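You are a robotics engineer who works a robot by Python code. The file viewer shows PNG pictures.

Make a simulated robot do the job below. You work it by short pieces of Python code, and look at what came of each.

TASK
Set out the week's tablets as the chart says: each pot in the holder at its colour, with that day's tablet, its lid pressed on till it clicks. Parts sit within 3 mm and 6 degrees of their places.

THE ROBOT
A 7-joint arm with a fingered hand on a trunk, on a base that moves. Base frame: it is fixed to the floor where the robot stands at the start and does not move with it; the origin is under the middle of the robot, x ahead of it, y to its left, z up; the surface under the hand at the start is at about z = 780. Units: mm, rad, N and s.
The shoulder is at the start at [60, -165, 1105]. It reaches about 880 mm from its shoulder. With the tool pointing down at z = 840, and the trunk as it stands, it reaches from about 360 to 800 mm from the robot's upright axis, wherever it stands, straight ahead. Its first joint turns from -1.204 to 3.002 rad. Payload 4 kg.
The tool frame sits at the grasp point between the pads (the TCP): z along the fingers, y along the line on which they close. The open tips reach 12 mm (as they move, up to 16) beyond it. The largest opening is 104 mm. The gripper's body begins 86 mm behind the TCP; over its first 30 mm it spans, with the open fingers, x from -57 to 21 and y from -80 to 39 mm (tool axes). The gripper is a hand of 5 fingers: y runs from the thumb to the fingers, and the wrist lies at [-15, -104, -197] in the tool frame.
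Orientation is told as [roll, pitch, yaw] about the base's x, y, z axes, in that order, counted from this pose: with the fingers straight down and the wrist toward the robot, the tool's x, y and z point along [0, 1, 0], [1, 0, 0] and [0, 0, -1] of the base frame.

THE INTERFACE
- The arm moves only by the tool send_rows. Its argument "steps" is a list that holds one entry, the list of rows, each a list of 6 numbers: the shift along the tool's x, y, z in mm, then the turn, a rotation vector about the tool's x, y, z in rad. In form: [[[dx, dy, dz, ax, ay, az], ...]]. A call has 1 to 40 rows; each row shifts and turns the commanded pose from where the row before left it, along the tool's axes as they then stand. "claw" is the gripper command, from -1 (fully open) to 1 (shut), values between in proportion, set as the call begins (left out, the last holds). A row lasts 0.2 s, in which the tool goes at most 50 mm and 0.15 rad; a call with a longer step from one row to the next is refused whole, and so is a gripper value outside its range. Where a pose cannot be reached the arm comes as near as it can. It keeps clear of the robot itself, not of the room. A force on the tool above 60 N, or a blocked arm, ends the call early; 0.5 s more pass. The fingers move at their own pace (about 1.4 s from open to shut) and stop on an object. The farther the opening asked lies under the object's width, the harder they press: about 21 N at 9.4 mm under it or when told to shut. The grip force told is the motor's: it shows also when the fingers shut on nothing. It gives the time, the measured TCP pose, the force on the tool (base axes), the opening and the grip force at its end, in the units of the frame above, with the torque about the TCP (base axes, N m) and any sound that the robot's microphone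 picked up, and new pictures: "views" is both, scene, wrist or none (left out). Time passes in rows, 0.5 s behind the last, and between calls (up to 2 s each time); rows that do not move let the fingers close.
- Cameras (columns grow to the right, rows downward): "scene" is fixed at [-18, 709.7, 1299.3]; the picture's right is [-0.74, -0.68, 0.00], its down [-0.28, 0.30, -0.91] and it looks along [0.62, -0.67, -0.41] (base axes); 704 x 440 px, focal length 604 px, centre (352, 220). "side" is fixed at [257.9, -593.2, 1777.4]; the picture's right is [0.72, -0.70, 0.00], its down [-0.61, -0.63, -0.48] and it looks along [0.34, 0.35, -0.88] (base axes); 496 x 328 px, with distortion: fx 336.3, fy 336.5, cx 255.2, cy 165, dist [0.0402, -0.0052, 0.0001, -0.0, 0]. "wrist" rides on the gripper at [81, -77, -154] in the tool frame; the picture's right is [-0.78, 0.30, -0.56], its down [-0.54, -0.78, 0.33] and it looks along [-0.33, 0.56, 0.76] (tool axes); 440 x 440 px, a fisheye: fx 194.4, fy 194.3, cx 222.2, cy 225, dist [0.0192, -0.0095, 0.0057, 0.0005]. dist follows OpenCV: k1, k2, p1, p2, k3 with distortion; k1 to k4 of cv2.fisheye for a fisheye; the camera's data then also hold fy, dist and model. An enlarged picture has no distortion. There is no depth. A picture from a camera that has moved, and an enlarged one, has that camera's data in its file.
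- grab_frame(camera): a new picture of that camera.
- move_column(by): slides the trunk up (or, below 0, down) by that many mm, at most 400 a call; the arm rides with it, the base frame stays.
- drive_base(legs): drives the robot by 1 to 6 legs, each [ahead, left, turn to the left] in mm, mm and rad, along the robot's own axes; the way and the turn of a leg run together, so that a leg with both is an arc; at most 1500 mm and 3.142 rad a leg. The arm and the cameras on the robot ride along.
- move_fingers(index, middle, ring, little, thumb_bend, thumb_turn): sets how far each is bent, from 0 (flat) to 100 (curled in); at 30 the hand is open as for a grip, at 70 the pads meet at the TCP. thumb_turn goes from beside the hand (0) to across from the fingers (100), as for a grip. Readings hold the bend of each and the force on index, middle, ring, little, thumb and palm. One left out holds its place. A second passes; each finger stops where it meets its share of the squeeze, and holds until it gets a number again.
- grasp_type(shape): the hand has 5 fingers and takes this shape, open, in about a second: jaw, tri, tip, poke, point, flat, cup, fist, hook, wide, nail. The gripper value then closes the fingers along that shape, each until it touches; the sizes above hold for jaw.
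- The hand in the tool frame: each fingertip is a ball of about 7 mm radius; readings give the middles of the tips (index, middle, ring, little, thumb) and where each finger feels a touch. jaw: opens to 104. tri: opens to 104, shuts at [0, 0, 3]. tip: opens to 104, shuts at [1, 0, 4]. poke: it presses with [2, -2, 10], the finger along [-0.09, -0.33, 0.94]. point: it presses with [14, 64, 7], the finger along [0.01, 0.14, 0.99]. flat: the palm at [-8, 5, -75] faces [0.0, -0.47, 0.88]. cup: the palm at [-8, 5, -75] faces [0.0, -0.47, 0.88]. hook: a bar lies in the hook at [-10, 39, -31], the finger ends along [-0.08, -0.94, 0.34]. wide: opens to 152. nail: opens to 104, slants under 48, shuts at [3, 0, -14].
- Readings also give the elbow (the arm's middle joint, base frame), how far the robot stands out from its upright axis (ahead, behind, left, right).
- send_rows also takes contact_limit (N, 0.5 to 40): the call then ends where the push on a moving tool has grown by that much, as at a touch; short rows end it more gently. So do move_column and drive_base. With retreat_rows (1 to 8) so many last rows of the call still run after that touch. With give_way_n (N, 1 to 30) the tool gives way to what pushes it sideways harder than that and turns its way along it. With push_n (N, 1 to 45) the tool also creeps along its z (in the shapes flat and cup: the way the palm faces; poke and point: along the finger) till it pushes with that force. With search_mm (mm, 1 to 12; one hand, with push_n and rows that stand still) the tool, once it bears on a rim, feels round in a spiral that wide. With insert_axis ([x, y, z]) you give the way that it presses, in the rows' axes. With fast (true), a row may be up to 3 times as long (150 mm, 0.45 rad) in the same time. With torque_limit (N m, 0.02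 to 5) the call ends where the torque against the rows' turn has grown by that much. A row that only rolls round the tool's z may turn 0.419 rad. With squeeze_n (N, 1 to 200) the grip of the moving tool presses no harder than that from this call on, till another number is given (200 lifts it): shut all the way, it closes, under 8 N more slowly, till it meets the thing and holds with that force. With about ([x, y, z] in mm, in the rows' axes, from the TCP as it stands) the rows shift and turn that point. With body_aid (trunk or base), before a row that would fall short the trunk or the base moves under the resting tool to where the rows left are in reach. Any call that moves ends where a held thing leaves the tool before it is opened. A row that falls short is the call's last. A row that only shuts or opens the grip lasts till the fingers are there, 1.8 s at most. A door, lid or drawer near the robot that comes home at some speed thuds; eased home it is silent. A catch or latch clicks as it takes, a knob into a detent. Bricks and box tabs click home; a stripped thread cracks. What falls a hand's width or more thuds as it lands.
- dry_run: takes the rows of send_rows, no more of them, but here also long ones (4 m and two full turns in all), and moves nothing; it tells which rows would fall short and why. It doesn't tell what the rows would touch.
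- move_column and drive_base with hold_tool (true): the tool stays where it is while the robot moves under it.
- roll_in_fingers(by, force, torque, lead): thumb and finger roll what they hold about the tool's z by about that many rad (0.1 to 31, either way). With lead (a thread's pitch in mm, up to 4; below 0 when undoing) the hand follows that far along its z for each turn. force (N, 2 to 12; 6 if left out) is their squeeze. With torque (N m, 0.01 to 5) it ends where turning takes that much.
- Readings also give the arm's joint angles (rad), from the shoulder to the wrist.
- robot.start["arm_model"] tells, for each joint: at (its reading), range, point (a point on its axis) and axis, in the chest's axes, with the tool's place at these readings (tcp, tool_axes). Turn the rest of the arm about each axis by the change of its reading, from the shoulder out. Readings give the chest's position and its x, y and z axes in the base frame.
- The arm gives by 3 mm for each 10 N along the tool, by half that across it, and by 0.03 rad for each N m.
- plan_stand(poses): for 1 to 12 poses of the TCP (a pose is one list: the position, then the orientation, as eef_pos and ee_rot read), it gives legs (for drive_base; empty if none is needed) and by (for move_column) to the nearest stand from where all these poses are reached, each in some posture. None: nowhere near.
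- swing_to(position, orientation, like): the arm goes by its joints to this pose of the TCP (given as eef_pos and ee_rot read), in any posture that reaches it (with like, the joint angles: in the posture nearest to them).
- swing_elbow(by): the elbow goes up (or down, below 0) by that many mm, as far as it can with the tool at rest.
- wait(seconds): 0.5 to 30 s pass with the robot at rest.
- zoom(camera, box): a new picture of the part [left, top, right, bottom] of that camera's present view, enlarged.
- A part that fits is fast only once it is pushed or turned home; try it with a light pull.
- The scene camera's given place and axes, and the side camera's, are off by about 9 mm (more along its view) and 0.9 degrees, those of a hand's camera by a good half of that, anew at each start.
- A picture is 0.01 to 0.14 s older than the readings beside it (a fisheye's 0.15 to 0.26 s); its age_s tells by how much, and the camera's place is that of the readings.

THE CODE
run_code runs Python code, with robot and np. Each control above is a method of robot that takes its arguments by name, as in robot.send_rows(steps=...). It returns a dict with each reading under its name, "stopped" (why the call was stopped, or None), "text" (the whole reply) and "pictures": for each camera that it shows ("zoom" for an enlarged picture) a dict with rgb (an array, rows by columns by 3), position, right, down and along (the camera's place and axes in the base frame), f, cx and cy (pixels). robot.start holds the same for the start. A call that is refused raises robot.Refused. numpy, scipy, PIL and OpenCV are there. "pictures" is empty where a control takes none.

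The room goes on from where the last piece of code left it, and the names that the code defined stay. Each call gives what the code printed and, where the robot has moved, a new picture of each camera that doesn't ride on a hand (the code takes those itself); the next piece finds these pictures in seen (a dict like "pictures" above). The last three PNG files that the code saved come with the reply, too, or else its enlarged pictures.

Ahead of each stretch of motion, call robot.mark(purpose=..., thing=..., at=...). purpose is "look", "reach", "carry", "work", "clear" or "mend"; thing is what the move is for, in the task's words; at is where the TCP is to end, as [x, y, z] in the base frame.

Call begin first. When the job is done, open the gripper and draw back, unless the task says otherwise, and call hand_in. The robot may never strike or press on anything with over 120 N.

Request:
begin()

```text
The code runs in /workdir/runs/start0.
clock: 0.0
eef_pos: [495.0, -167.2, 1033.1]
ee_rot: [0.001, 0.001, -0.004]
ft_force: [0.0, 0.2, -0.2]
wrist_torque: [0.0, 0.0, 0.03]
gripper_width: 103.5
grip_force: 0.0
shape: jaw
bend: [30.0, 30.0, 30.0, 30.0, 30.0, 97.0]
finger forces: [0.1, 0.0, 0.0, 0.1, 0.0, 0.0]
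fingertips: [[6.5, 57.9, 3.7], [-11.7, 58.5, 3.9], [-28.4, 59.0, -0.2], [-43.3, 57.6, -19.5], [0.1, -59.2, 1.5]]
joint angles: [1.587, 1.028, -1.155, 2.145, 1.234, -1.623, 1.042]
elbow: [252.9, -445.4, 1117.1]
trunk travel left (down, up): [-600.0, 310.0]
robot x, y, heading: [-3.4, -1.2, -0.001]
stands out: [570.0, 240.0, 240.0, 523.0]
chest position: [2.5, -3.4, 1105.5]
chest axes: [[1.0, 0.0, -0.0022], [0.0, 1.0, 0.0029], [0.0022, -0.0029, 1.0]]
at 0 s; pictures: scene, side
```

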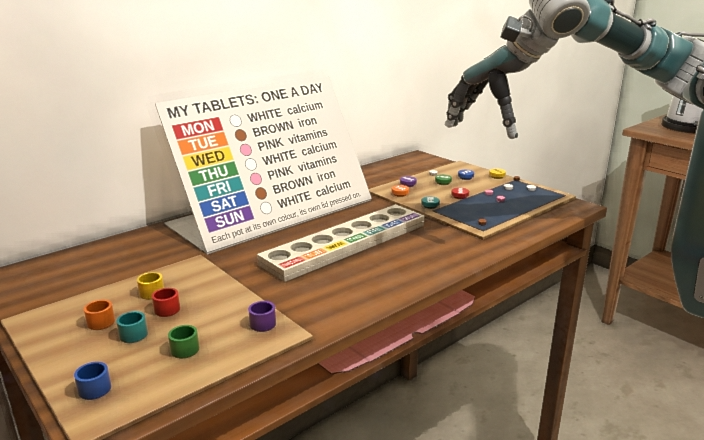

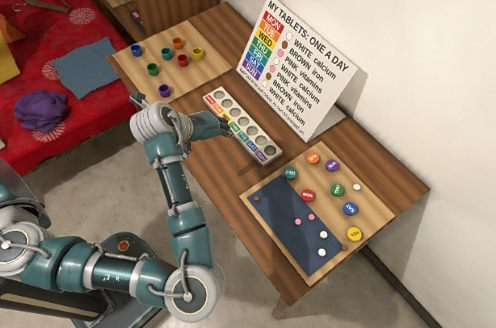

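```python
import numpy as np, json
from PIL import Image
print(robot.start.keys())
for k,v in robot.start.items():
    if k not in('pictures','text'): print(k,v)
for k,p in robot.start['pictures'].items():
    print(k,{a:b for a,b in p.items() if a!='rgb'})
def save(p,n): Image.fromarray(p['rgb']).save(n)
z=robot.zoom(camera='scene',box=[140,60,400,260]); print({a:b for a,b in z['pictures']['zoom'].items() if a!='rgb'},z['pictures']['zoom']['rgb'].shape); save(z['pictures']['zoom'],'a.png')
z=robot.zoom(camera='scene',box=[370,140,590,260]); save(z['pictures']['zoom'],'b.png')
z=robot.zoom(camera='side',box=[230,130,410,290]); save(z['pictures']['zoom'],'c.png')
```

```text
dict_keys(['stopped', 'text', 'clock', 'eef_pos', 'ee_rot', 'ft_force', 'wrist_torque', 'gripper_width', 'grip_force', 'shape', 'bend', 'finger forces', 'fingertips', 'joint angles', 'elbow', 'trunk travel left (down, up)', 'robot x, y, heading', 'stands out', 'chest position', 'chest axes', 'pictures', 'arm_model'])
stopped None
clock 0.0
eef_pos [495.0, -167.2, 1033.1]
ee_rot [0.001, 0.001, -0.004]
ft_force [0.0, 0.2, -0.2]
wrist_torque [0.0, 0.0, 0.03]
gripper_width 103.5
grip_force 0.0
shape jaw
bend [30.0, 30.0, 30.0, 30.0, 30.0, 97.0]
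finger forces [0.1, 0.0, 0.0, 0.1, 0.0, 0.0]
fingertips [[6.5, 57.9, 3.7], [-11.7, 58.5, 3.9], [-28.4, 59.0, -0.2], [-43.3, 57.6, -19.5], [0.1, -59.2, 1.5]]
joint angles [1.587, 1.028, -1.155, 2.145, 1.234, -1.623, 1.042]
elbow [252.9, -445.4, 1117.1]
trunk travel left (down, up) [-600.0, 310.0]
robot x, y, heading [-3.4, -1.2, -0.001]
stands out [570.0, 240.0, 240.0, 523.0]
chest position [2.5, -3.4, 1105.5]
chest axes [[1.0, 0.0, -0.0022], [0.0, 1.0, 0.0029], [0.0022, -0.0029, 1.0]]
arm_model {'at': [1.58685, 1.02748, -1.15541, 2.14466, 1.23342, -1.62333, 1.04196], 'range': [[-1.15192, 2.96706], [-0.40143, 2.56563], [-2.56563, 2.56563], [0.03491, 2.51327], [-2.86234, 2.86234], [-2.00713, 2.00713], [-3.00197, 3.00197]], 'point': [[57.6, -91.7, 0.3], [57.6, -161.7, 0.5], [110.3, -249.0, 1.7], [248.9, -443.3, 12.9], [303.9, -364.1, 52.8], [384.6, -176.3, 127.4], [417.9, -176.5, 83.6]], 'axis': [[0.0, -1.0, 0.0029], [0.0182, -0.0029, -0.9998], [0.517, -0.8559, 0.0119], [-0.362, -0.206, 0.9091], [0.3708, 0.863, 0.3432], [0.6873, -0.5035, 0.5236], [0.6043, -0.0036, -0.7967]], 'slides': [False, False, False, False, False, False, False], 'tcp': [489.7, -162.2, -69.5], 'tool_axes': [[0.0012, 1.0, -0.0036], [1.0, -0.0012, 0.0031], [0.0031, -0.0036, -1.0]]}
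scene {'position': array([ -18. ,  709.7, 1299.3]), 'right': array([-0.7378, -0.675 ,  0.    ]), 'down': array([-0.2753,  0.3009, -0.913 ]), 'along': array([ 0.6163, -0.6736, -0.4079]), 'f': 604.4, 'cx': 352.0, 'cy': 220.0, 'age_s': 0.08}
wrist {'position': array([ 415.7,  -88.5, 1187. ]), 'right': array([ 0.2954, -0.7779,  0.5546]), 'down': array([-0.7781, -0.5327, -0.3328]), 'along': array([ 0.5543, -0.3333, -0.7626]), 'f': 194.4, 'cx': 222.2, 'cy': 225.0, 'fy': 194.3, 'dist': array([ 0.0192, -0.0095,  0.0057,  0.0005]), 'model': 'fisheye', 'age_s': 0.163}
side {'position': array([ 257.9, -593.2, 1777.4]), 'right': array([ 0.7172, -0.6968,  0.    ]), 'down': array([-0.6105, -0.6283, -0.4822]), 'along': array([ 0.336 ,  0.3458, -0.8761]), 'f': 336.3, 'cx': 255.2, 'cy': 165.0, 'fy': 336.5, 'dist': array([ 0.0402, -0.0052,  0.0001, -0.    ,  0.    ]), 'model': 'radial', 'age_s': 0.071}
{'position': array([ -18. ,  709.7, 1299.3]), 'right': array([-0.7378, -0.675 ,  0.    ]), 'down': array([-0.2753,  0.3009, -0.913 ]), 'along': array([ 0.6163, -0.6736, -0.4079]), 'f': 1329.8, 'cx': 532.4, 'cy': 352.0, 'age_s': 0.08} (440, 704, 3)
at 0 s; pictures: a.png, b.png, c.png
```

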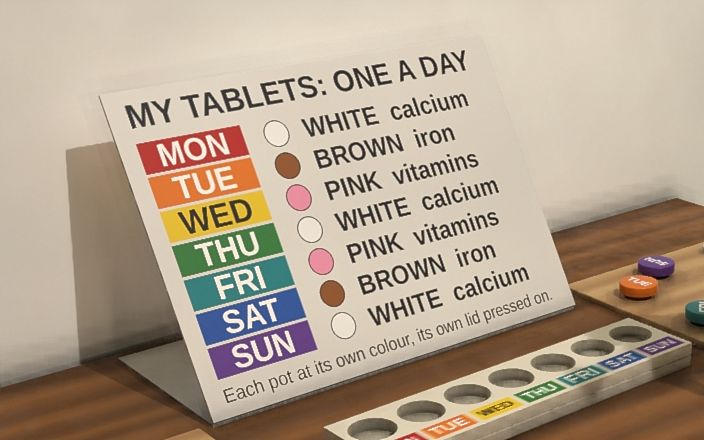

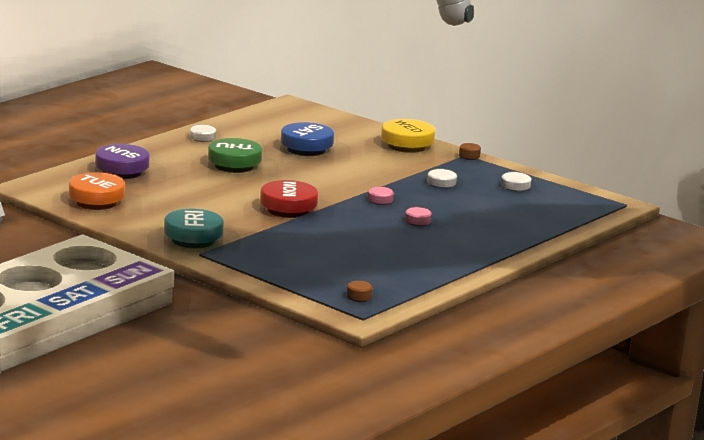

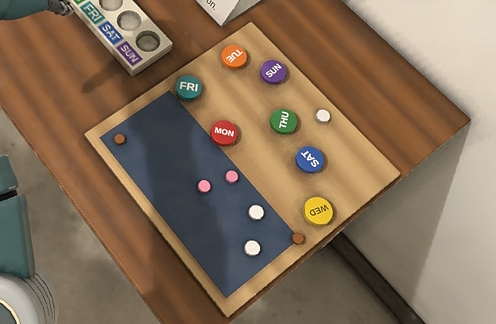

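```python
z=robot.zoom(camera='scene',box=[50,250,300,410]); save(z['pictures']['zoom'],'a.png')
z=robot.zoom(camera='scene',box=[250,185,430,295]); save(z['pictures']['zoom'],'b.png')
w=robot.grab_frame(camera='wrist'); print(w.keys()); Image.fromarray(w['pictures']['wrist']['rgb']).resize((880,880),Image.LANCZOS).save('c.png')
```

```text
dict_keys(['stopped', 'text', 'taken', 'pictures'])
at 0 s; pictures: a.png, b.png, c.png
```

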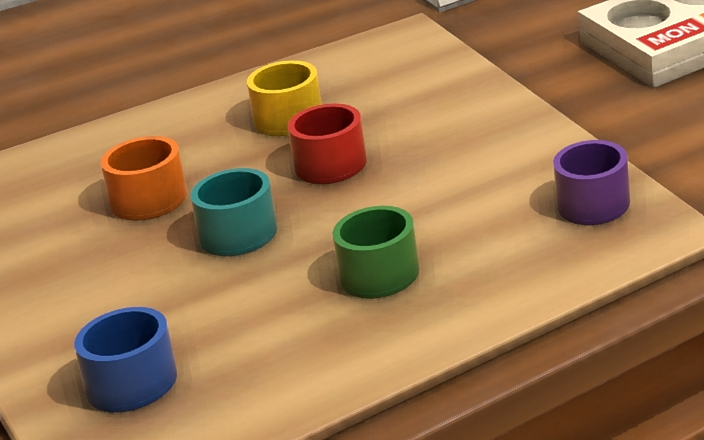

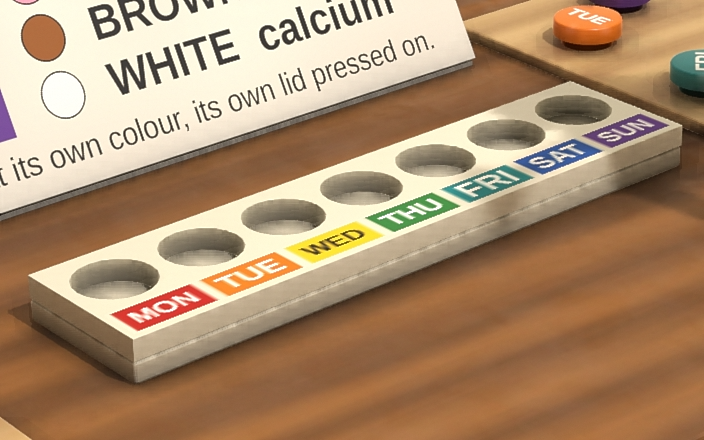

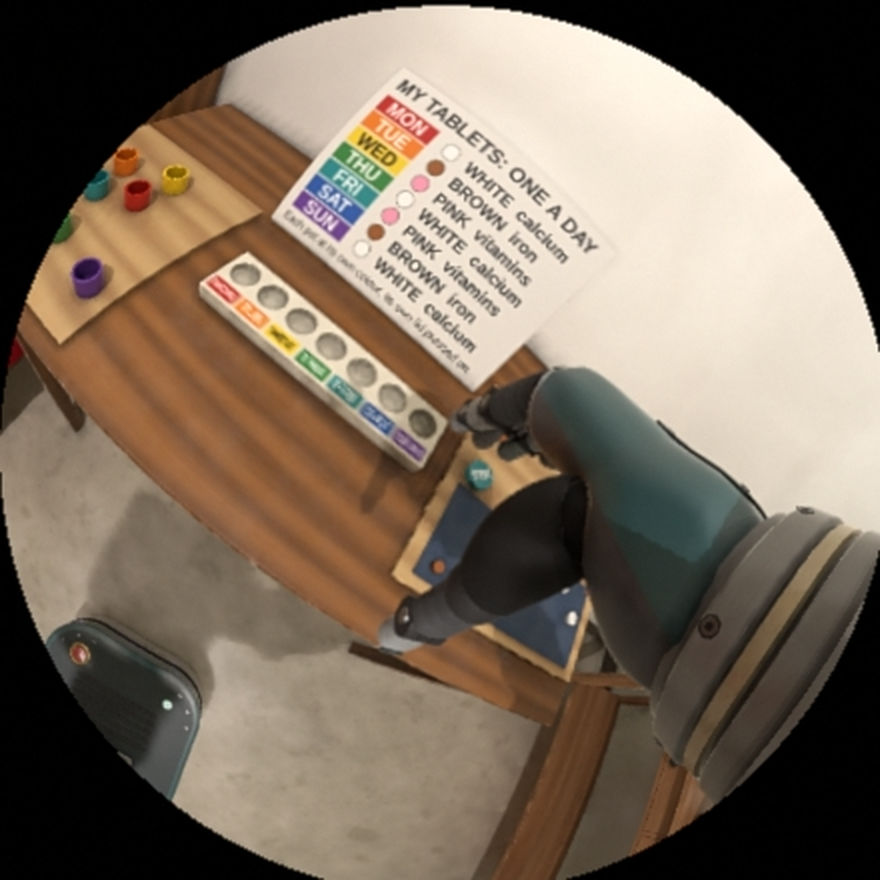

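```python
import cv2, pickle
from scipy.spatial.transform import Rotation as Rot
from scipy.optimize import least_squares
Z={}
def zoom(name,cam,box,show=None):
    r=robot.zoom(camera=cam,box=[int(b) for b in box]); p=r['pictures']['zoom']; p['cam']=cam; Z[name]=p
    if show: 
        im=Image.fromarray(p['rgb']); 
        if im.size[0]<700: im=im.resize((im.size[0]*2,im.size[1]*2),Image.BICUBIC)
        im.save(show)
    return p
p=zoom('side_pots','side',[115,20,220,110],'a.png'); print({a:b for a,b in p.items() if a!='rgb'},p['rgb'].shape)
p=zoom('side_holder','side',[190,80,300,170],'b.png')
p=zoom('w_holder','wrist',[90,115,235,245],'c.png'); print({a:b for a,b in p.items() if a!='rgb'},p['rgb'].shape)
```

```text
{'position': array([ 257.9, -593.2, 1777.4]), 'right': array([ 0.7172, -0.6968,  0.    ]), 'down': array([-0.6105, -0.6283, -0.4822]), 'along': array([ 0.336 ,  0.3458, -0.8761]), 'f': 1222.0, 'cx': 564.3, 'cy': 522.6, 'age_s': 0.071, 'cam': 'side'} (324, 496, 3)
{'position': array([ 415.7,  -88.5, 1187. ]), 'right': array([ 0.2954, -0.7779,  0.5546]), 'down': array([-0.7781, -0.5327, -0.3328]), 'along': array([ 0.5543, -0.3333, -0.7626]), 'f': 443.4, 'cx': 407.4, 'cy': 362.4, 'age_s': 0.163, 'cam': 'wrist'} (440, 440, 3)
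at 0 s; pictures: a.png, b.png, c.png
```

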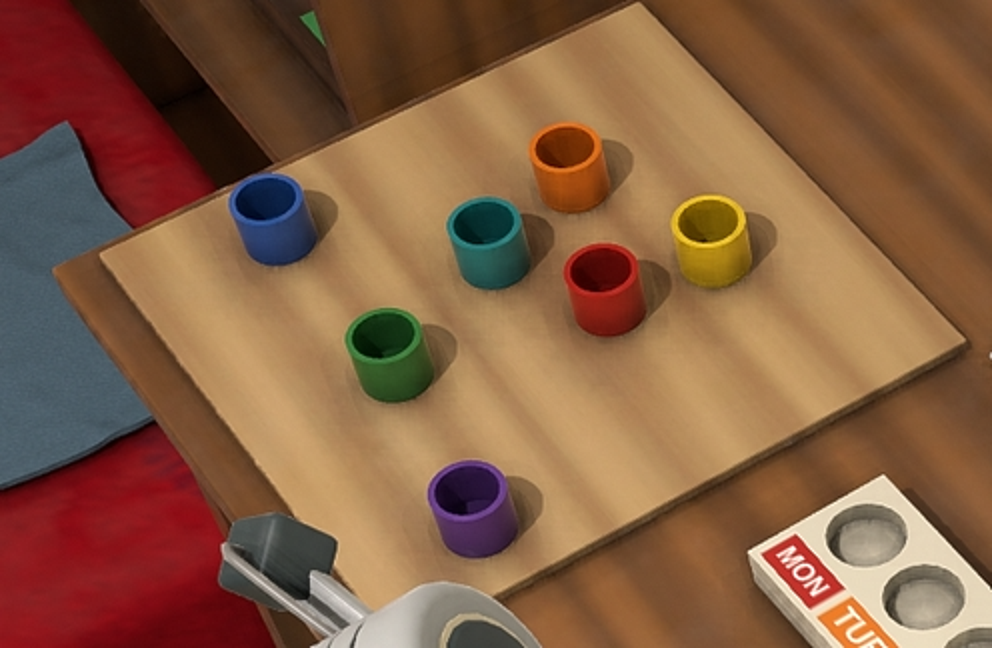

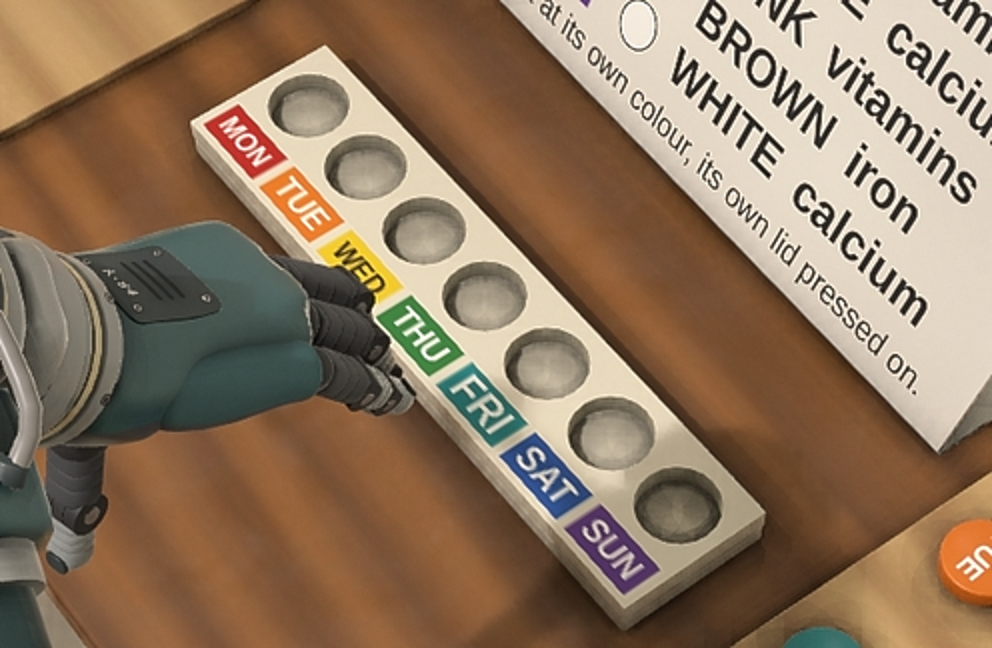

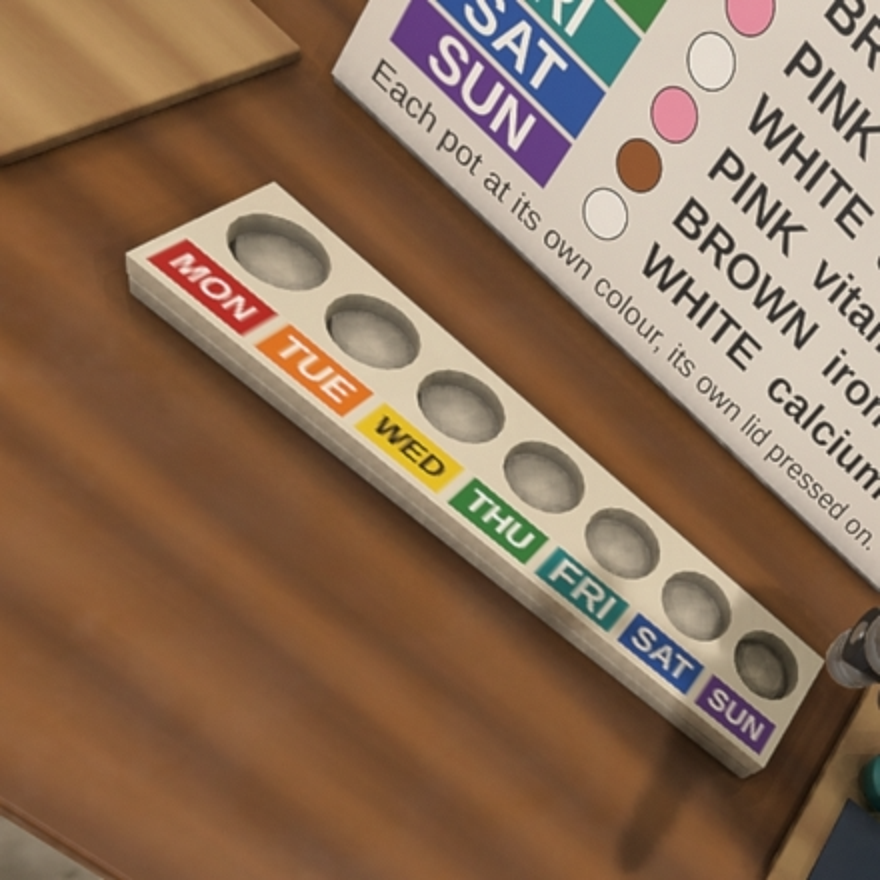

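```python
zoom('sc_pots','scene',[50,250,300,410]); zoom('sc_holder','scene',[250,185,430,295]); zoom('sc_lids','scene',[370,140,590,260]); zoom('side_lids','side',[230,130,410,290])
days=['MON','TUE','WED','THU','FRI','SAT','SUN']
obs=[]
def add(img,d,s=1.0):
    for k,v in d.items(): obs.append((img,k,np.array(v,float)/s))
add('sc_pots',dict(pWED=(283,78),pMON=(325,121),pTUE=(141,155),pFRI=(231,188),pTHU=(373,229),pSUN=(591,158),pSAT=(121,333)))
add('side_pots',dict(pSAT=(267,198),pTUE=(566,146),pFRI=(485,221),pWED=(708,219),pMON=(602,267),pTHU=(385,334),pSUN=(468,488)),2)
add('sc_holder',{**{'h'+d:v for d,v in zip(days,[(114,279),(201,247),(283,217),(361,188),(435,161),(506,135),(573,110)])},'cFL':(28,274),'cNL':(133,338),'cNR':(683,124),'cFR':(570,82)})
add('side_holder',{**{'h'+d:v for d,v in zip(days,[(308,105),(365,167),(424,231),(484,296),(546,363),(611,433),(678,505)])},'cFL':(326,46),'cNL':(191,122),'cNR':(623,608),'cFR':(765,512)},2)
add('w_holder',{**{'h'+d:v for d,v in zip(days,[(278,252),(372,331),(460,406),(543,477),(622,543),(696,606),(765,665)])},'cFL':(274,182),'cNL':(126,254),'cNR':(760,768),'cFR':(826,657)},2)
add('sc_lids',dict(lTUE=(97,184),lSUN=(122,155),lTHU=(235,149),lSAT=(307,133),lWED=(408,129),lMON=(289,192),lFRI=(194,221),tW1=(203,130),tB2=(470,148),tW2=(442,175),tW3=(516,178),tP2=(381,192),tP1=(418,213),tB1=(360,287)))
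add('side_lids',dict(lTUE=(234,55),lSUN=(274,70),lFRI=(189,86),lTHU=(284,121),lMON=(224,132),lSAT=(311,160),lWED=(319,210),tW1=(323,116),tB1=(120,139),tP1=(205,186),tP2=(232,176),tW2=(256,212),tW3=(253,247),tB2=(298,238)))
CORR={c:np.zeros(6) for c in('scene','side','wrist')}
def camRT(p,corr=None):
    c=(corr or CORR)[p['cam']]
    R=np.array([p['right'],p['down'],p['along']]).T
    u,s,vt=np.linalg.svd(R); R=u@vt
    return R@Rot.from_rotvec(c[3:]).as_matrix(), np.array(p['position'])+R@c[:3]
def proj(p,X,corr=None):
    R,t=camRT(p,corr); q=(np.asarray(X,float)-t)@R
    return np.stack([p['f']*q[...,0]/q[...,2]+p['cx'],p['f']*q[...,1]/q[...,2]+p['cy']],-1)
def ray(p,uv,corr=None):
    R,t=camRT(p,corr); d=R@np.array([(uv[0]-p['cx'])/p['f'],(uv[1]-p['cy'])/p['f'],1]); return t,d/np.linalg.norm(d)
def onz(p,uv,z,corr=None):
    t,d=ray(p,uv,corr); return t+d*(z-t[2])/d[2]
def tri(l):
    A=np.zeros((3,3));b=np.zeros(3)
    for im,uv in l:
        t,d=ray(Z[im],uv); M=np.eye(3)-np.outer(d,d); A+=M;b+=M@t
    return np.linalg.solve(A,b)
names=sorted({o[1] for o in obs})
X0={n:tri([(o[0],o[2]) for o in obs if o[1]==n]) for n in names}
cams=['scene','side','wrist']
def res(x):
    corr={c:x[6*i:6*i+6] for i,c in enumerate(cams)}
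    P={n:x[18+3*i:21+3*i] for i,n in enumerate(names)}
    r=[(proj(Z[im],P[n],corr)-uv)/0.8 for im,n,uv in obs]
    for c in cams:
        k=0.55 if c=='wrist' else 1
        r.append(corr[c][:3]/(np.array([4.5,4.5,7])*k)); r.append(corr[c][3:]/(0.009*k))
    for g in 'phl':
        zz=np.array([P[g+d][2] for d in days]); r.append((zz-zz.mean())/0.3)
    return np.concatenate(r)
s=least_squares(res,np.concatenate([np.zeros(18)]+[X0[n] for n in names]),x_scale=np.r_[([1]*3+[.002]*3)*3,[1]*3*len(names)])
print(s.cost)
np.set_printoptions(precision=3,suppress=True,linewidth=150)
for i,c in enumerate(cams): CORR[c]=s.x[6*i:6*i+6]; print(c,CORR[c])
P={n:s.x[18+3*i:21+3*i] for i,n in enumerate(names)}
for n in names: print(n,P[n].round(1),X0[n].round(1))
```

```text
20.59396680544586
scene [-1.253 -0.999 -3.971  0.008 -0.002  0.008]
side [-1.743 -0.632  3.139 -0.007  0.008 -0.005]
wrist [ 0.769  0.617  1.421 -0.002 -0.001 -0.003]
cFL [772.  106.8 807.2] [769.5 111.6 806.8]
cFR [ 732.4 -245.5  806.8] [ 730.1 -240.5  805.8]
cNL [688.9 116.  807.1] [686.4 121.2 806.9]
cNR [ 647.9 -235.6  807.9] [ 645.5 -230.2  806.1]
hFRI [ 716.4 -115.1  806.9] [ 714.  -110.1  805.7]
hMON [738.8  83.2 806.9] [736.4  88.3 806.6]
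hSAT [ 710.8 -165.   806.8] [ 708.4 -159.9  805.5]
hSUN [ 705.3 -214.5  806.9] [ 702.9 -209.4  805.2]
hTHU [722.  -65.6 806.9] [719.6 -60.5 805.8]
hTUE [733.2  33.6 806.9] [730.8  38.6 806.4]
hWED [727.6 -16.  806.9] [725.4 -11.  805.8]
lFRI [ 692.9 -319.3  804.9] [ 689.4 -310.9  800.9]
lMON [ 674.5 -410.2  804.8] [ 671.1 -402.5  799.7]
lSAT [ 735.9 -530.5  804.7] [ 733.4 -524.7  796.6]
lSUN [ 813.  -394.3  804.8] [ 810.4 -387.   798.8]
lTHU [ 756.3 -461.8  804.7] [ 753.5 -455.1  797.8]
lTUE [ 787.7 -331.7  804.9] [ 784.2 -323.6  800.4]
lWED [ 681.3 -588.3  804.8] [ 678.7 -581.5  798.2]
pFRI [725.8 379.3 820.9] [719.2 385.7 823.7]
pMON [749.8 308.2 820.9] [743.7 315.1 822.9]
pSAT [651.2 475.9 820.8] [644.  481.4 825.3]
pSUN [605.9 233.6 821. ] [599.4 241.8 824.1]
pTHU [637.5 350.1 820.7] [631.4 356.8 823.6]
pTUE [793.3 395.3 820.9] [786.9 401.3 822.9]
pWED [813.4 297.2 820.9] [807.8 303.8 821.7]
tB1 [ 552.6 -306.   800.3] [ 548.6 -297.3  797. ]
tB2 [ 629.5 -592.6  800. ] [ 626.6 -585.7  793.7]
tP1 [ 591.3 -447.3  799.4] [ 587.8 -439.6  794.5]
tP2 [ 631.6 -465.1  800. ] [ 628.3 -457.5  794.6]
tW1 [ 811.3 -498.2  797.7] [ 808.3 -491.6  790.5]
tW2 [ 616.  -525.7  799.9] [ 612.6 -518.5  794.1]
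tW3 [ 572.7 -556.3  799.7] [ 569.7 -548.9  794.2]
at 0 s; pictures: 012_zoom.png, 013_zoom.png, 014_zoom.png
```

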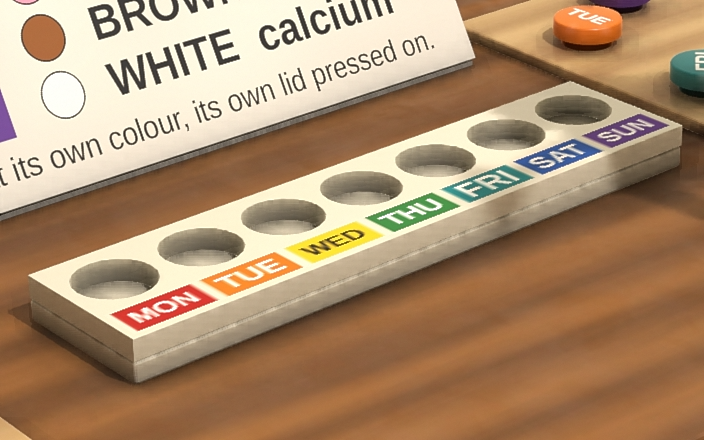

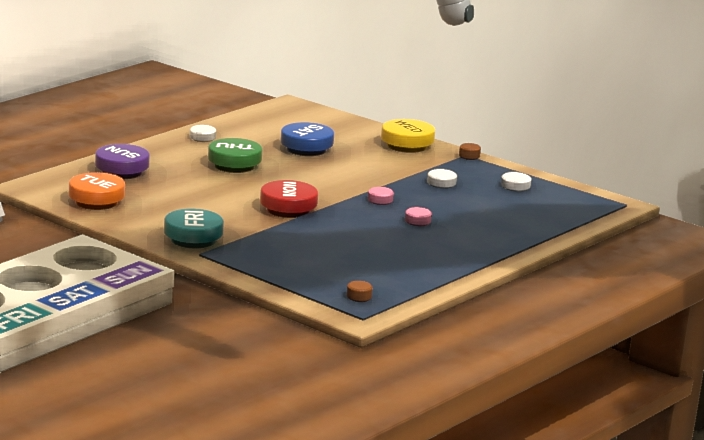

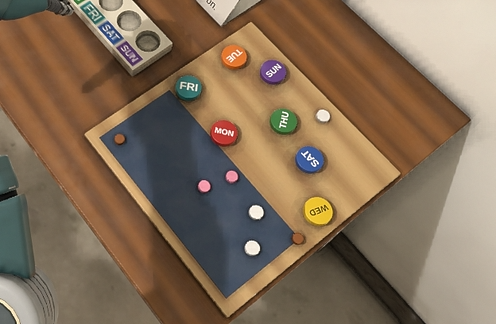

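```python
def zoom_at(name,cam,X,half,show=None,asp=None):
    base=robot.start['pictures'][cam]; b=dict(base); b['cam']=cam
    uv=proj(b,X); H,W=base['rgb'].shape[:2]
    return zoom(name,cam,[uv[0]-half,uv[1]-half*H/W,uv[0]+half,uv[1]+half*H/W],show)
p=zoom('sc_l1','scene',[385,170,475,226]); Image.fromarray(p['rgb']).resize((1408,880),Image.BICUBIC).save('a.png');print(p['f'])
p=zoom('sc_l2','scene',[455,160,545,216]); Image.fromarray(p['rgb']).resize((1408,880),Image.BICUBIC).save('b.png')
p=zoom('sc_p1','scene',[220,245,335,340]); Image.fromarray(p['rgb']).resize((1408,880),Image.BICUBIC).save('c.png')
```

```text
4728.1
at 0 s; pictures: a.png, b.png, c.png
```

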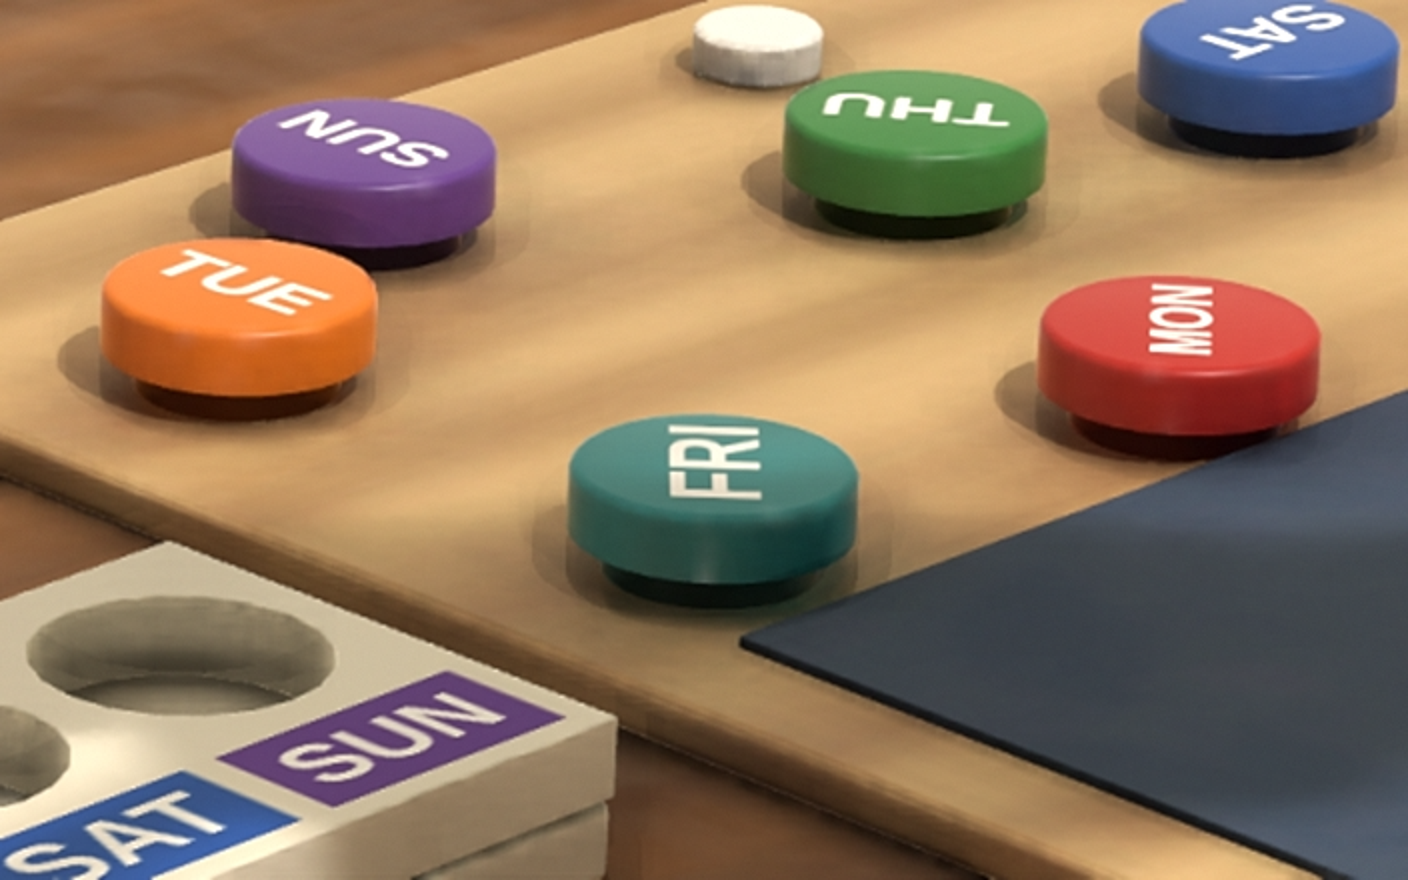

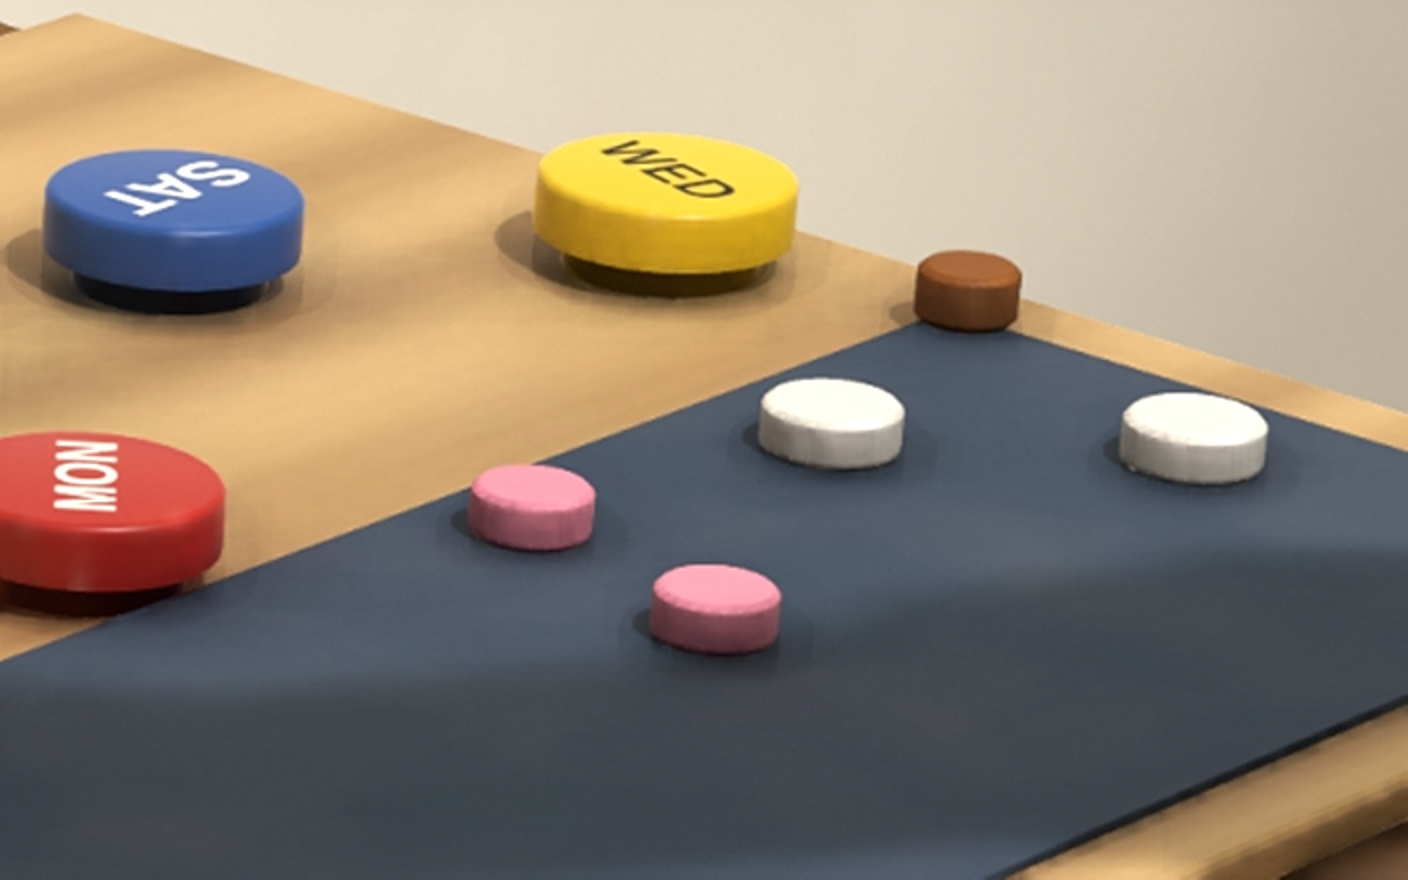

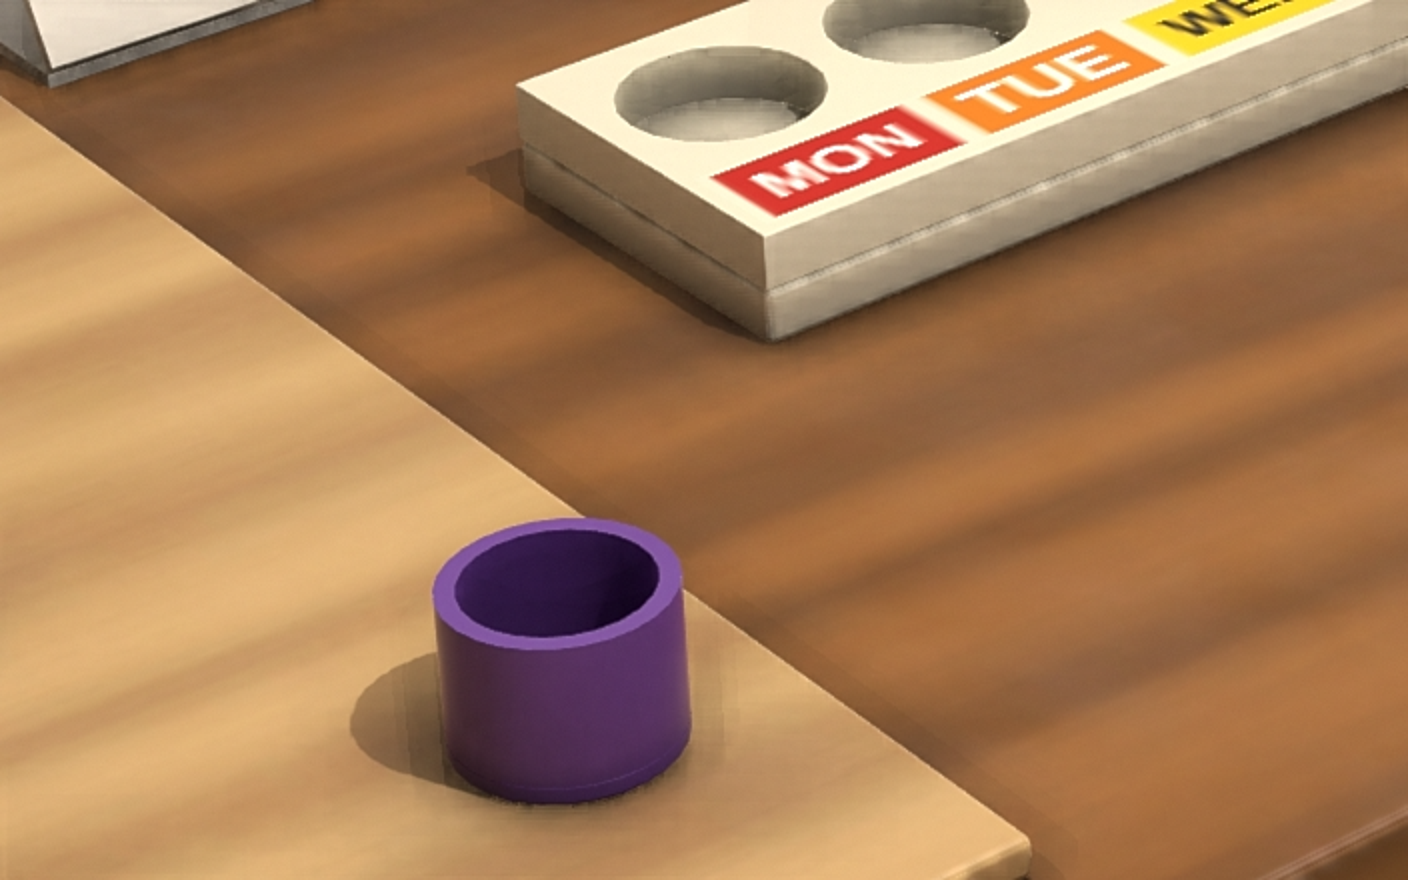

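```python
def width(p,X,px): 
    R,t=camRT(p); return px/p['f']*((np.array(X)-t)@R[:,2])
def zat(p,uv,xy):
    t,d=ray(p,uv); s=((np.array(xy[:2])-t[:2])@d[:2])/(d[:2]@d[:2]); return t[2]+s*d[2]
p=Z['sc_p1']
print('pot od',width(p,P['pSUN'],(683-433)/2),'id',width(p,P['pSUN'],(659-455)/2),'hole',width(p,P['hMON'],(828-614)/2))
def near(p,X,r):
    t,_=ray(p,(0,0)); d=t[:2]-X[:2]; return X[:2]+r*d/np.linalg.norm(d)
print('pot top',zat(p,(558/2,650/2),near(p,P['pSUN'],18)),'bottom',zat(p,(567/2,803/2),near(p,P['pSUN'],18)))
print('holder top',zat(p,(764/2,236/2),P['cNL']),zat(p,(767/2,291/2),P['cNL']),zat(p,(772/2,343/2),P['cNL']))
print('hole bottom',zat(p,(722/2,98/2),near(p,P['hMON'],-19)),zat(p,(720/2,46/2),near(p,P['hMON'],-19)))
p=Z['sc_l1']
print('lid od',width(p,P['lFRI'],(859-568)/2),'plug',width(p,P['lFRI'],(828-602)/2))
print('lid z',zat(p,(713/2,520/2),near(p,P['lFRI'],19)),zat(p,(713/2,583/2),near(p,P['lFRI'],19)),zat(p,(713/2,607/2),near(p,P['lFRI'],15)))
p=Z['sc_l2']
for n,w,u,v0,v1 in[('tW2',905-759,832,428,469),('tP1',781-651,716,612,654),('tB2',1021-916,968,288,331)]:
    d=width(p,P[n],w/2); print(n,d,zat(p,(u/2,v0/2),near(p,P[n],d/2)),zat(p,(u/2,v1/2),near(p,P[n],d/2)))
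sc=dict(robot.start['pictures']['scene']);sc['cam']='scene'; sd=dict(robot.start['pictures']['side']);sd['cam']='side'
Z['sc0']=sc;Z['sd0']=sd
for a,b in[((207,252),(236,70)),((372,199),(308,141)),((155,102),(271,-8)),((326,75),(363,66))]:
    print('chart',tri([('sc0',a),('sd0',b)]))
for uv in[(0,266),(606,208),(420,149),(170,440)]: print('table',onz(sc,uv,783))
print(robot.plan_stand(poses=[[*P['pSAT'],0,0,0],[*P['pTUE'],0,0,0],[*P['lWED'],0,0,0],[*P['lSUN'],0,0,0],[*P['tB1'],0,0,0]])['text'])
```

```text
pot od 40.343654758169926 id 32.92042228266666 hole 41.777977423943
pot top 819.16926507319 bottom 790.4259266577501
holder top 806.6167983647047 794.9964401300123 783.8812699509443
hole bottom 796.3805736804795 807.9095868844383
lid od 41.143103038141014 plug 31.953062840618106
lid z 805.9468494739252 796.4631657608743 791.1876414845855
tW2 22.087591006374616 800.6974167073345 794.175602417193
tP1 18.732569885626916 800.1689544424273 793.74581204446
tB2 16.478278969434285 800.8158937726857 793.7540229337704
chart [877.609 143.533 789.589]
chart [ 830.015 -274.866  788.483]
chart [1033.198  122.677 1052.565]
chart [ 989.934 -297.202 1049.863]
table [1128.189  424.107  783.   ]
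table [ 404.438 -584.348  783.   ]
table [ 984.055 -675.276  783.   ]
table [509.75  456.001 783.   ]
legs: [[300.0, 75.0, 0.0], [0.0, 0.0, 0.262]]
by: -100.0
at 0 s; pictures: scene, side
```

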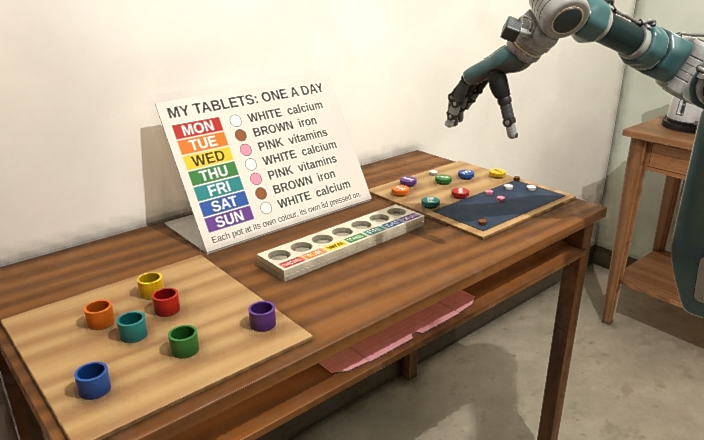

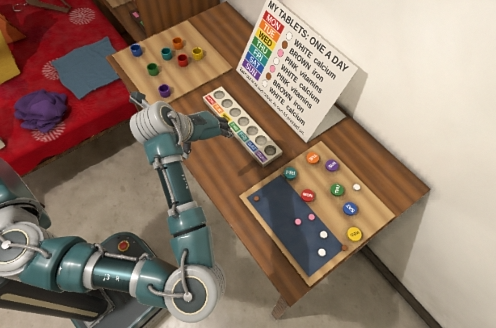

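```python
R0=np.array([[0,1,0],[1,0,0],[0,0,-1.]]).T
def Rtool(rpy): return Rot.from_euler('xyz',rpy).as_matrix()@R0
AM=robot.start['arm_model']
def fk(q):
    R=np.eye(3);t=np.zeros(3);pts=[]
    for i in range(7):
        a=np.array(AM['axis'][i]);a=a/np.linalg.norm(a);p=np.array(AM['point'][i])
        pts.append(R@p+t)
        Ri=Rot.from_rotvec(a*(q[i]-AM['at'][i])).as_matrix()
        t=R@(p-Ri@p)+t; R=R@Ri
    return R@np.array(AM['tcp'])+t, R@np.array(AM['tool_axes']).T, pts
rng=np.array(AM['range'])
def ik(X,yaw,stand,q0=None,cz=1105):
    bx,by,h=stand; Rb=Rot.from_euler('z',h).as_matrix()
    Xc=Rb.T@(np.array(X)-[bx+6,by-2,cz]); Rc=Rb.T@Rtool([0,0,yaw])
    q0=np.array(AM['at']) if q0 is None else q0
    def f(q):
        p,R,_=fk(q); return np.r_[p-Xc,200*Rot.from_matrix(Rc.T@R).as_rotvec(),0.5*(q-np.array(AM['at']))]
    s=least_squares(f,q0,bounds=(rng[:,0],rng[:,1])); 
    return s.x,np.linalg.norm(s.fun[:6]),Rb@fk(s.x)[2][3]+[bx,by,cz]
for stand in[(180,95,0),(180,90,0.15)]:
  print(stand)
  for n,yaws in[('pTUE',[.4,.7]),('pSAT',[.6,.9]),('pWED',[.3,.6]),('pSUN',[.3]),('hMON',[-.11,.2]),('hSUN',[-.11,.2]),('tB1',[-.3,0]),('tW1',[-.3,-.6]),('lWED',[-.4,-.8]),('tW3',[-.4,-.8])]:
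    for y in yaws:
        q,e,el=ik(P[n],y,stand); print(n,y,q.round(2),round(e,1),el.round())
zoom('sd_rob','side',[0,150,270,328],'a.png')
```

```text
(180, 95, 0)
pTUE 0.4 [ 1.36 -0.32 -1.52  0.82  0.86 -1.07  0.88] 0.0 [ 547.   60. 1039.]
pTUE 0.7 [ 1.34 -0.27 -1.46  0.82  1.01 -0.95  0.48] 0.0 [ 551.   44. 1033.]
pSAT 0.6 [ 1.31 -0.4  -1.57  1.12  0.77 -1.18  1.04] 2.5 [ 533.   84. 1027.]
pSAT 0.9 [ 1.31 -0.36 -1.54  1.11  0.92 -1.03  0.67] 0.0 [ 539.   71. 1026.]
pWED 0.3 [ 1.34 -0.04 -1.5   1.13  0.81 -1.15  0.99] 0.0 [ 568.  -32. 1031.]
pWED 0.6 [ 1.33  0.01 -1.46  1.12  0.95 -1.01  0.61] 0.0 [ 568.  -49. 1026.]
pSUN 0.3 [ 1.24  0.23 -1.56  2.04  0.61 -1.59  1.45] 0.0 [ 555. -126.  997.]
hMON -0.11 [ 1.23  0.53 -1.47  1.85  0.63 -1.48  1.44] 0.0 [ 524. -222. 1007.]
hMON 0.2 [ 1.22  0.61 -1.44  1.87  0.7  -1.26  1.13] 0.0 [ 510. -246. 1008.]
hSUN -0.11 [ 1.16  1.32 -1.42  1.97  0.85 -0.96  0.99] 0.0 [ 333. -391. 1068.]
hSUN 0.2 [ 1.17  1.36 -1.43  1.9   1.11 -0.77  0.51] 0.0 [ 323. -395. 1073.]
tB1 -0.3 [ 1.29  1.84 -1.75  2.25  0.72 -0.79  1.12] 0.0 [ 169. -400. 1122.]
tB1 0 [ 1.27  1.87 -1.72  2.18  1.01 -0.58  0.59] 0.0 [ 160. -398. 1127.]
tW1 -0.3 [ 1.12  1.04 -1.1   0.73  1.41 -0.82 -0.07] 0.0 [ 410. -352. 1034.]
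tW1 -0.6 [ 1.18  1.06 -1.27  0.84  1.17 -0.83  0.49] 0.0 [ 408. -355. 1044.]
lWED -0.4 [ 1.03  1.41 -1.27  0.95  1.71 -0.7  -0.11] 0.0 [ 305. -399. 1074.]
lWED -0.8 [ 1.15  1.41 -1.41  1.09  1.24 -0.77  0.67] 0.0 [ 306. -399. 1080.]
tW3 -0.4 [ 1.41  1.77 -1.79  1.43  1.61 -0.56  0.08] 0.0 [ 191. -404. 1109.]
tW3 -0.8 [ 1.29  1.75 -1.68  1.54  1.1  -0.7   0.91] 0.0 [ 198. -405. 1116.]
(180, 90, 0.15)
pTUE 0.4 [ 1.35 -0.12 -1.5   0.98  0.82 -1.13  0.98] 0.0 [ 577.   46. 1036.]
pTUE 0.7 [ 1.34 -0.06 -1.45  0.99  0.96 -0.99  0.6 ] 0.0 [ 581.   28. 1030.]
pSAT 0.6 [ 1.33 -0.24 -1.56  1.21  0.76 -1.23  1.11] 0.0 [ 558.   86. 1028.]
pSAT 0.9 [ 1.32 -0.18 -1.52  1.22  0.88 -1.07  0.76] 0.0 [ 566.   67. 1024.]
pWED 0.3 [ 1.33  0.15 -1.47  1.26  0.78 -1.2   1.06] 0.0 [ 592.  -43. 1028.]
pWED 0.6 [ 1.32  0.2  -1.44  1.26  0.92 -1.04  0.7 ] 0.0 [ 592.  -62. 1025.]
pSUN 0.3 [ 1.22  0.38 -1.53  2.11  0.6  -1.63  1.51] 0.0 [ 579. -121.  997.]
hMON -0.11 [ 1.2   0.71 -1.44  1.94  0.63 -1.51  1.5 ] 0.0 [ 543. -227. 1011.]
hMON 0.2 [ 1.19  0.8  -1.42  1.96  0.69 -1.28  1.19] 0.0 [ 528. -253. 1015.]
hSUN -0.11 [ 1.19  1.53 -1.52  2.04  0.83 -0.89  1.06] 0.0 [ 342. -392. 1096.]
hSUN 0.2 [ 1.21  1.57 -1.53  1.96  1.1  -0.69  0.57] 0.0 [ 331. -395. 1100.]
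tB1 -0.3 [ 1.41  2.06 -1.88  2.29  0.71 -0.76  1.07] 0.0 [ 165. -388. 1124.]
tB1 0 [ 1.34  2.09 -1.83  2.21  1.03 -0.54  0.55] 0.0 [ 161. -385. 1136.]
tW1 -0.3 [ 1.03  1.29 -1.18  0.86  1.56 -0.74 -0.02] 0.0 [ 408. -365. 1056.]
tW1 -0.6 [ 1.13  1.3  -1.33  0.96  1.25 -0.77  0.56] 0.0 [ 409. -365. 1064.]
lWED -0.4 [ 1.26  1.62 -1.68  1.01  1.92 -0.59 -0.16] 0.0 [ 316. -398. 1103.]
lWED -0.8 [ 1.22  1.62 -1.61  1.15  1.33 -0.68  0.7 ] 0.0 [ 315. -398. 1105.]
tW3 -0.4 [ 1.7   2.   -1.96  1.45  1.53 -0.66  0.02] 0.0 [ 186. -393. 1082.]
tW3 -0.8 [ 1.43  1.96 -1.83  1.57  1.11 -0.68  0.87] 0.0 [ 201. -396. 1117.]
at 0 s; pictures: a.png
```

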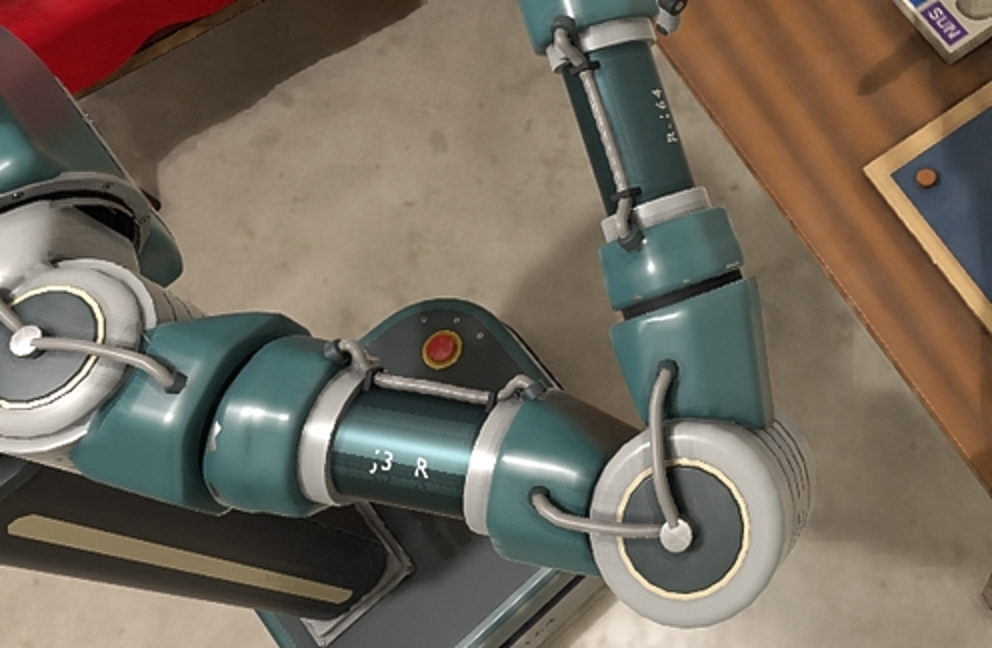

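```python
LOG=[]
def show(r,keys=('stopped','clock','eef_pos','ee_rot','ft_force','wrist_torque','gripper_width','grip_force','finger forces')):
    global last
    last=r; LOG.append({k:v for k,v in r.items() if k!='pictures'})
    print({k:r.get(k) for k in keys})
    ex=[l for l in r['text'].split('\n') if not any(l.startswith(k) for k in robot.start.keys())]
    if ex: print('   ',ex)
    return r
robot.mark(purpose='reach',thing='red Monday pot',at=[689,4,1033])
r=show(robot.drive_base(legs=[[184,82,0.15]]))
r=show(robot.grasp_type(shape='tri')); print(r['text'])
w=robot.grab_frame(camera='wrist'); Image.fromarray(w['pictures']['wrist']['rgb']).resize((880,880),Image.LANCZOS).save('c.png')
```

```text
{'stopped': None, 'clock': 2.2, 'eef_pos': [691.8, 1.7, 1031.6], 'ee_rot': [0.003, 0.005, 0.148], 'ft_force': [-0.1, -0.3, 0.1], 'wrist_torque': [0.03, -0.02, 0.01], 'gripper_width': 103.5, 'grip_force': 0.0, 'finger forces': [0.0, 0.0, 0.0, 0.0, 0.1, 0.0]}
{'stopped': None, 'clock': 3.1, 'eef_pos': [691.6, 1.3, 1031.9], 'ee_rot': [0.003, 0.003, 0.148], 'ft_force': [1.1, -0.3, -0.1], 'wrist_torque': [0.03, 0.02, -0.01], 'gripper_width': 102.0, 'grip_force': 0.0, 'finger forces': [0.0, 0.0, 0.1, 0.0, 0.0, 0.1]}
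clock: 3.1
eef_pos: [691.6, 1.3, 1031.9]
ee_rot: [0.003, 0.003, 0.148]
ft_force: [1.1, -0.3, -0.1]
wrist_torque: [0.03, 0.02, -0.01]
gripper_width: 102.0
grip_force: 0.0
shape: tri
bend: [31.0, 30.0, 92.0, 92.0, 30.0, 97.0]
finger forces: [0.0, 0.0, 0.1, 0.0, 0.0, 0.1]
fingertips: [[9.2, 58.0, 2.4], [-9.2, 58.3, 4.4], [-24.8, -8.0, -49.9], [-36.9, -9.1, -55.0], [0.1, -59.2, 1.5]]
joint angles: [1.587, 1.026, -1.155, 2.145, 1.234, -1.623, 1.044]
elbow: [493.8, -310.1, 1116.8]
trunk travel left (down, up): [-600.0, 310.0]
robot x, y, heading: [175.7, 94.7, 0.153]
stands out: [570.0, 240.0, 240.0, 523.0]
chest position: [180.7, 93.2, 1105.1]
chest axes: [[0.9888, 0.1489, -0.0022], [-0.1489, 0.9888, 0.0029], [0.0026, -0.0026, 1.0]]
at 3 s; pictures: scene, side, c.png
```

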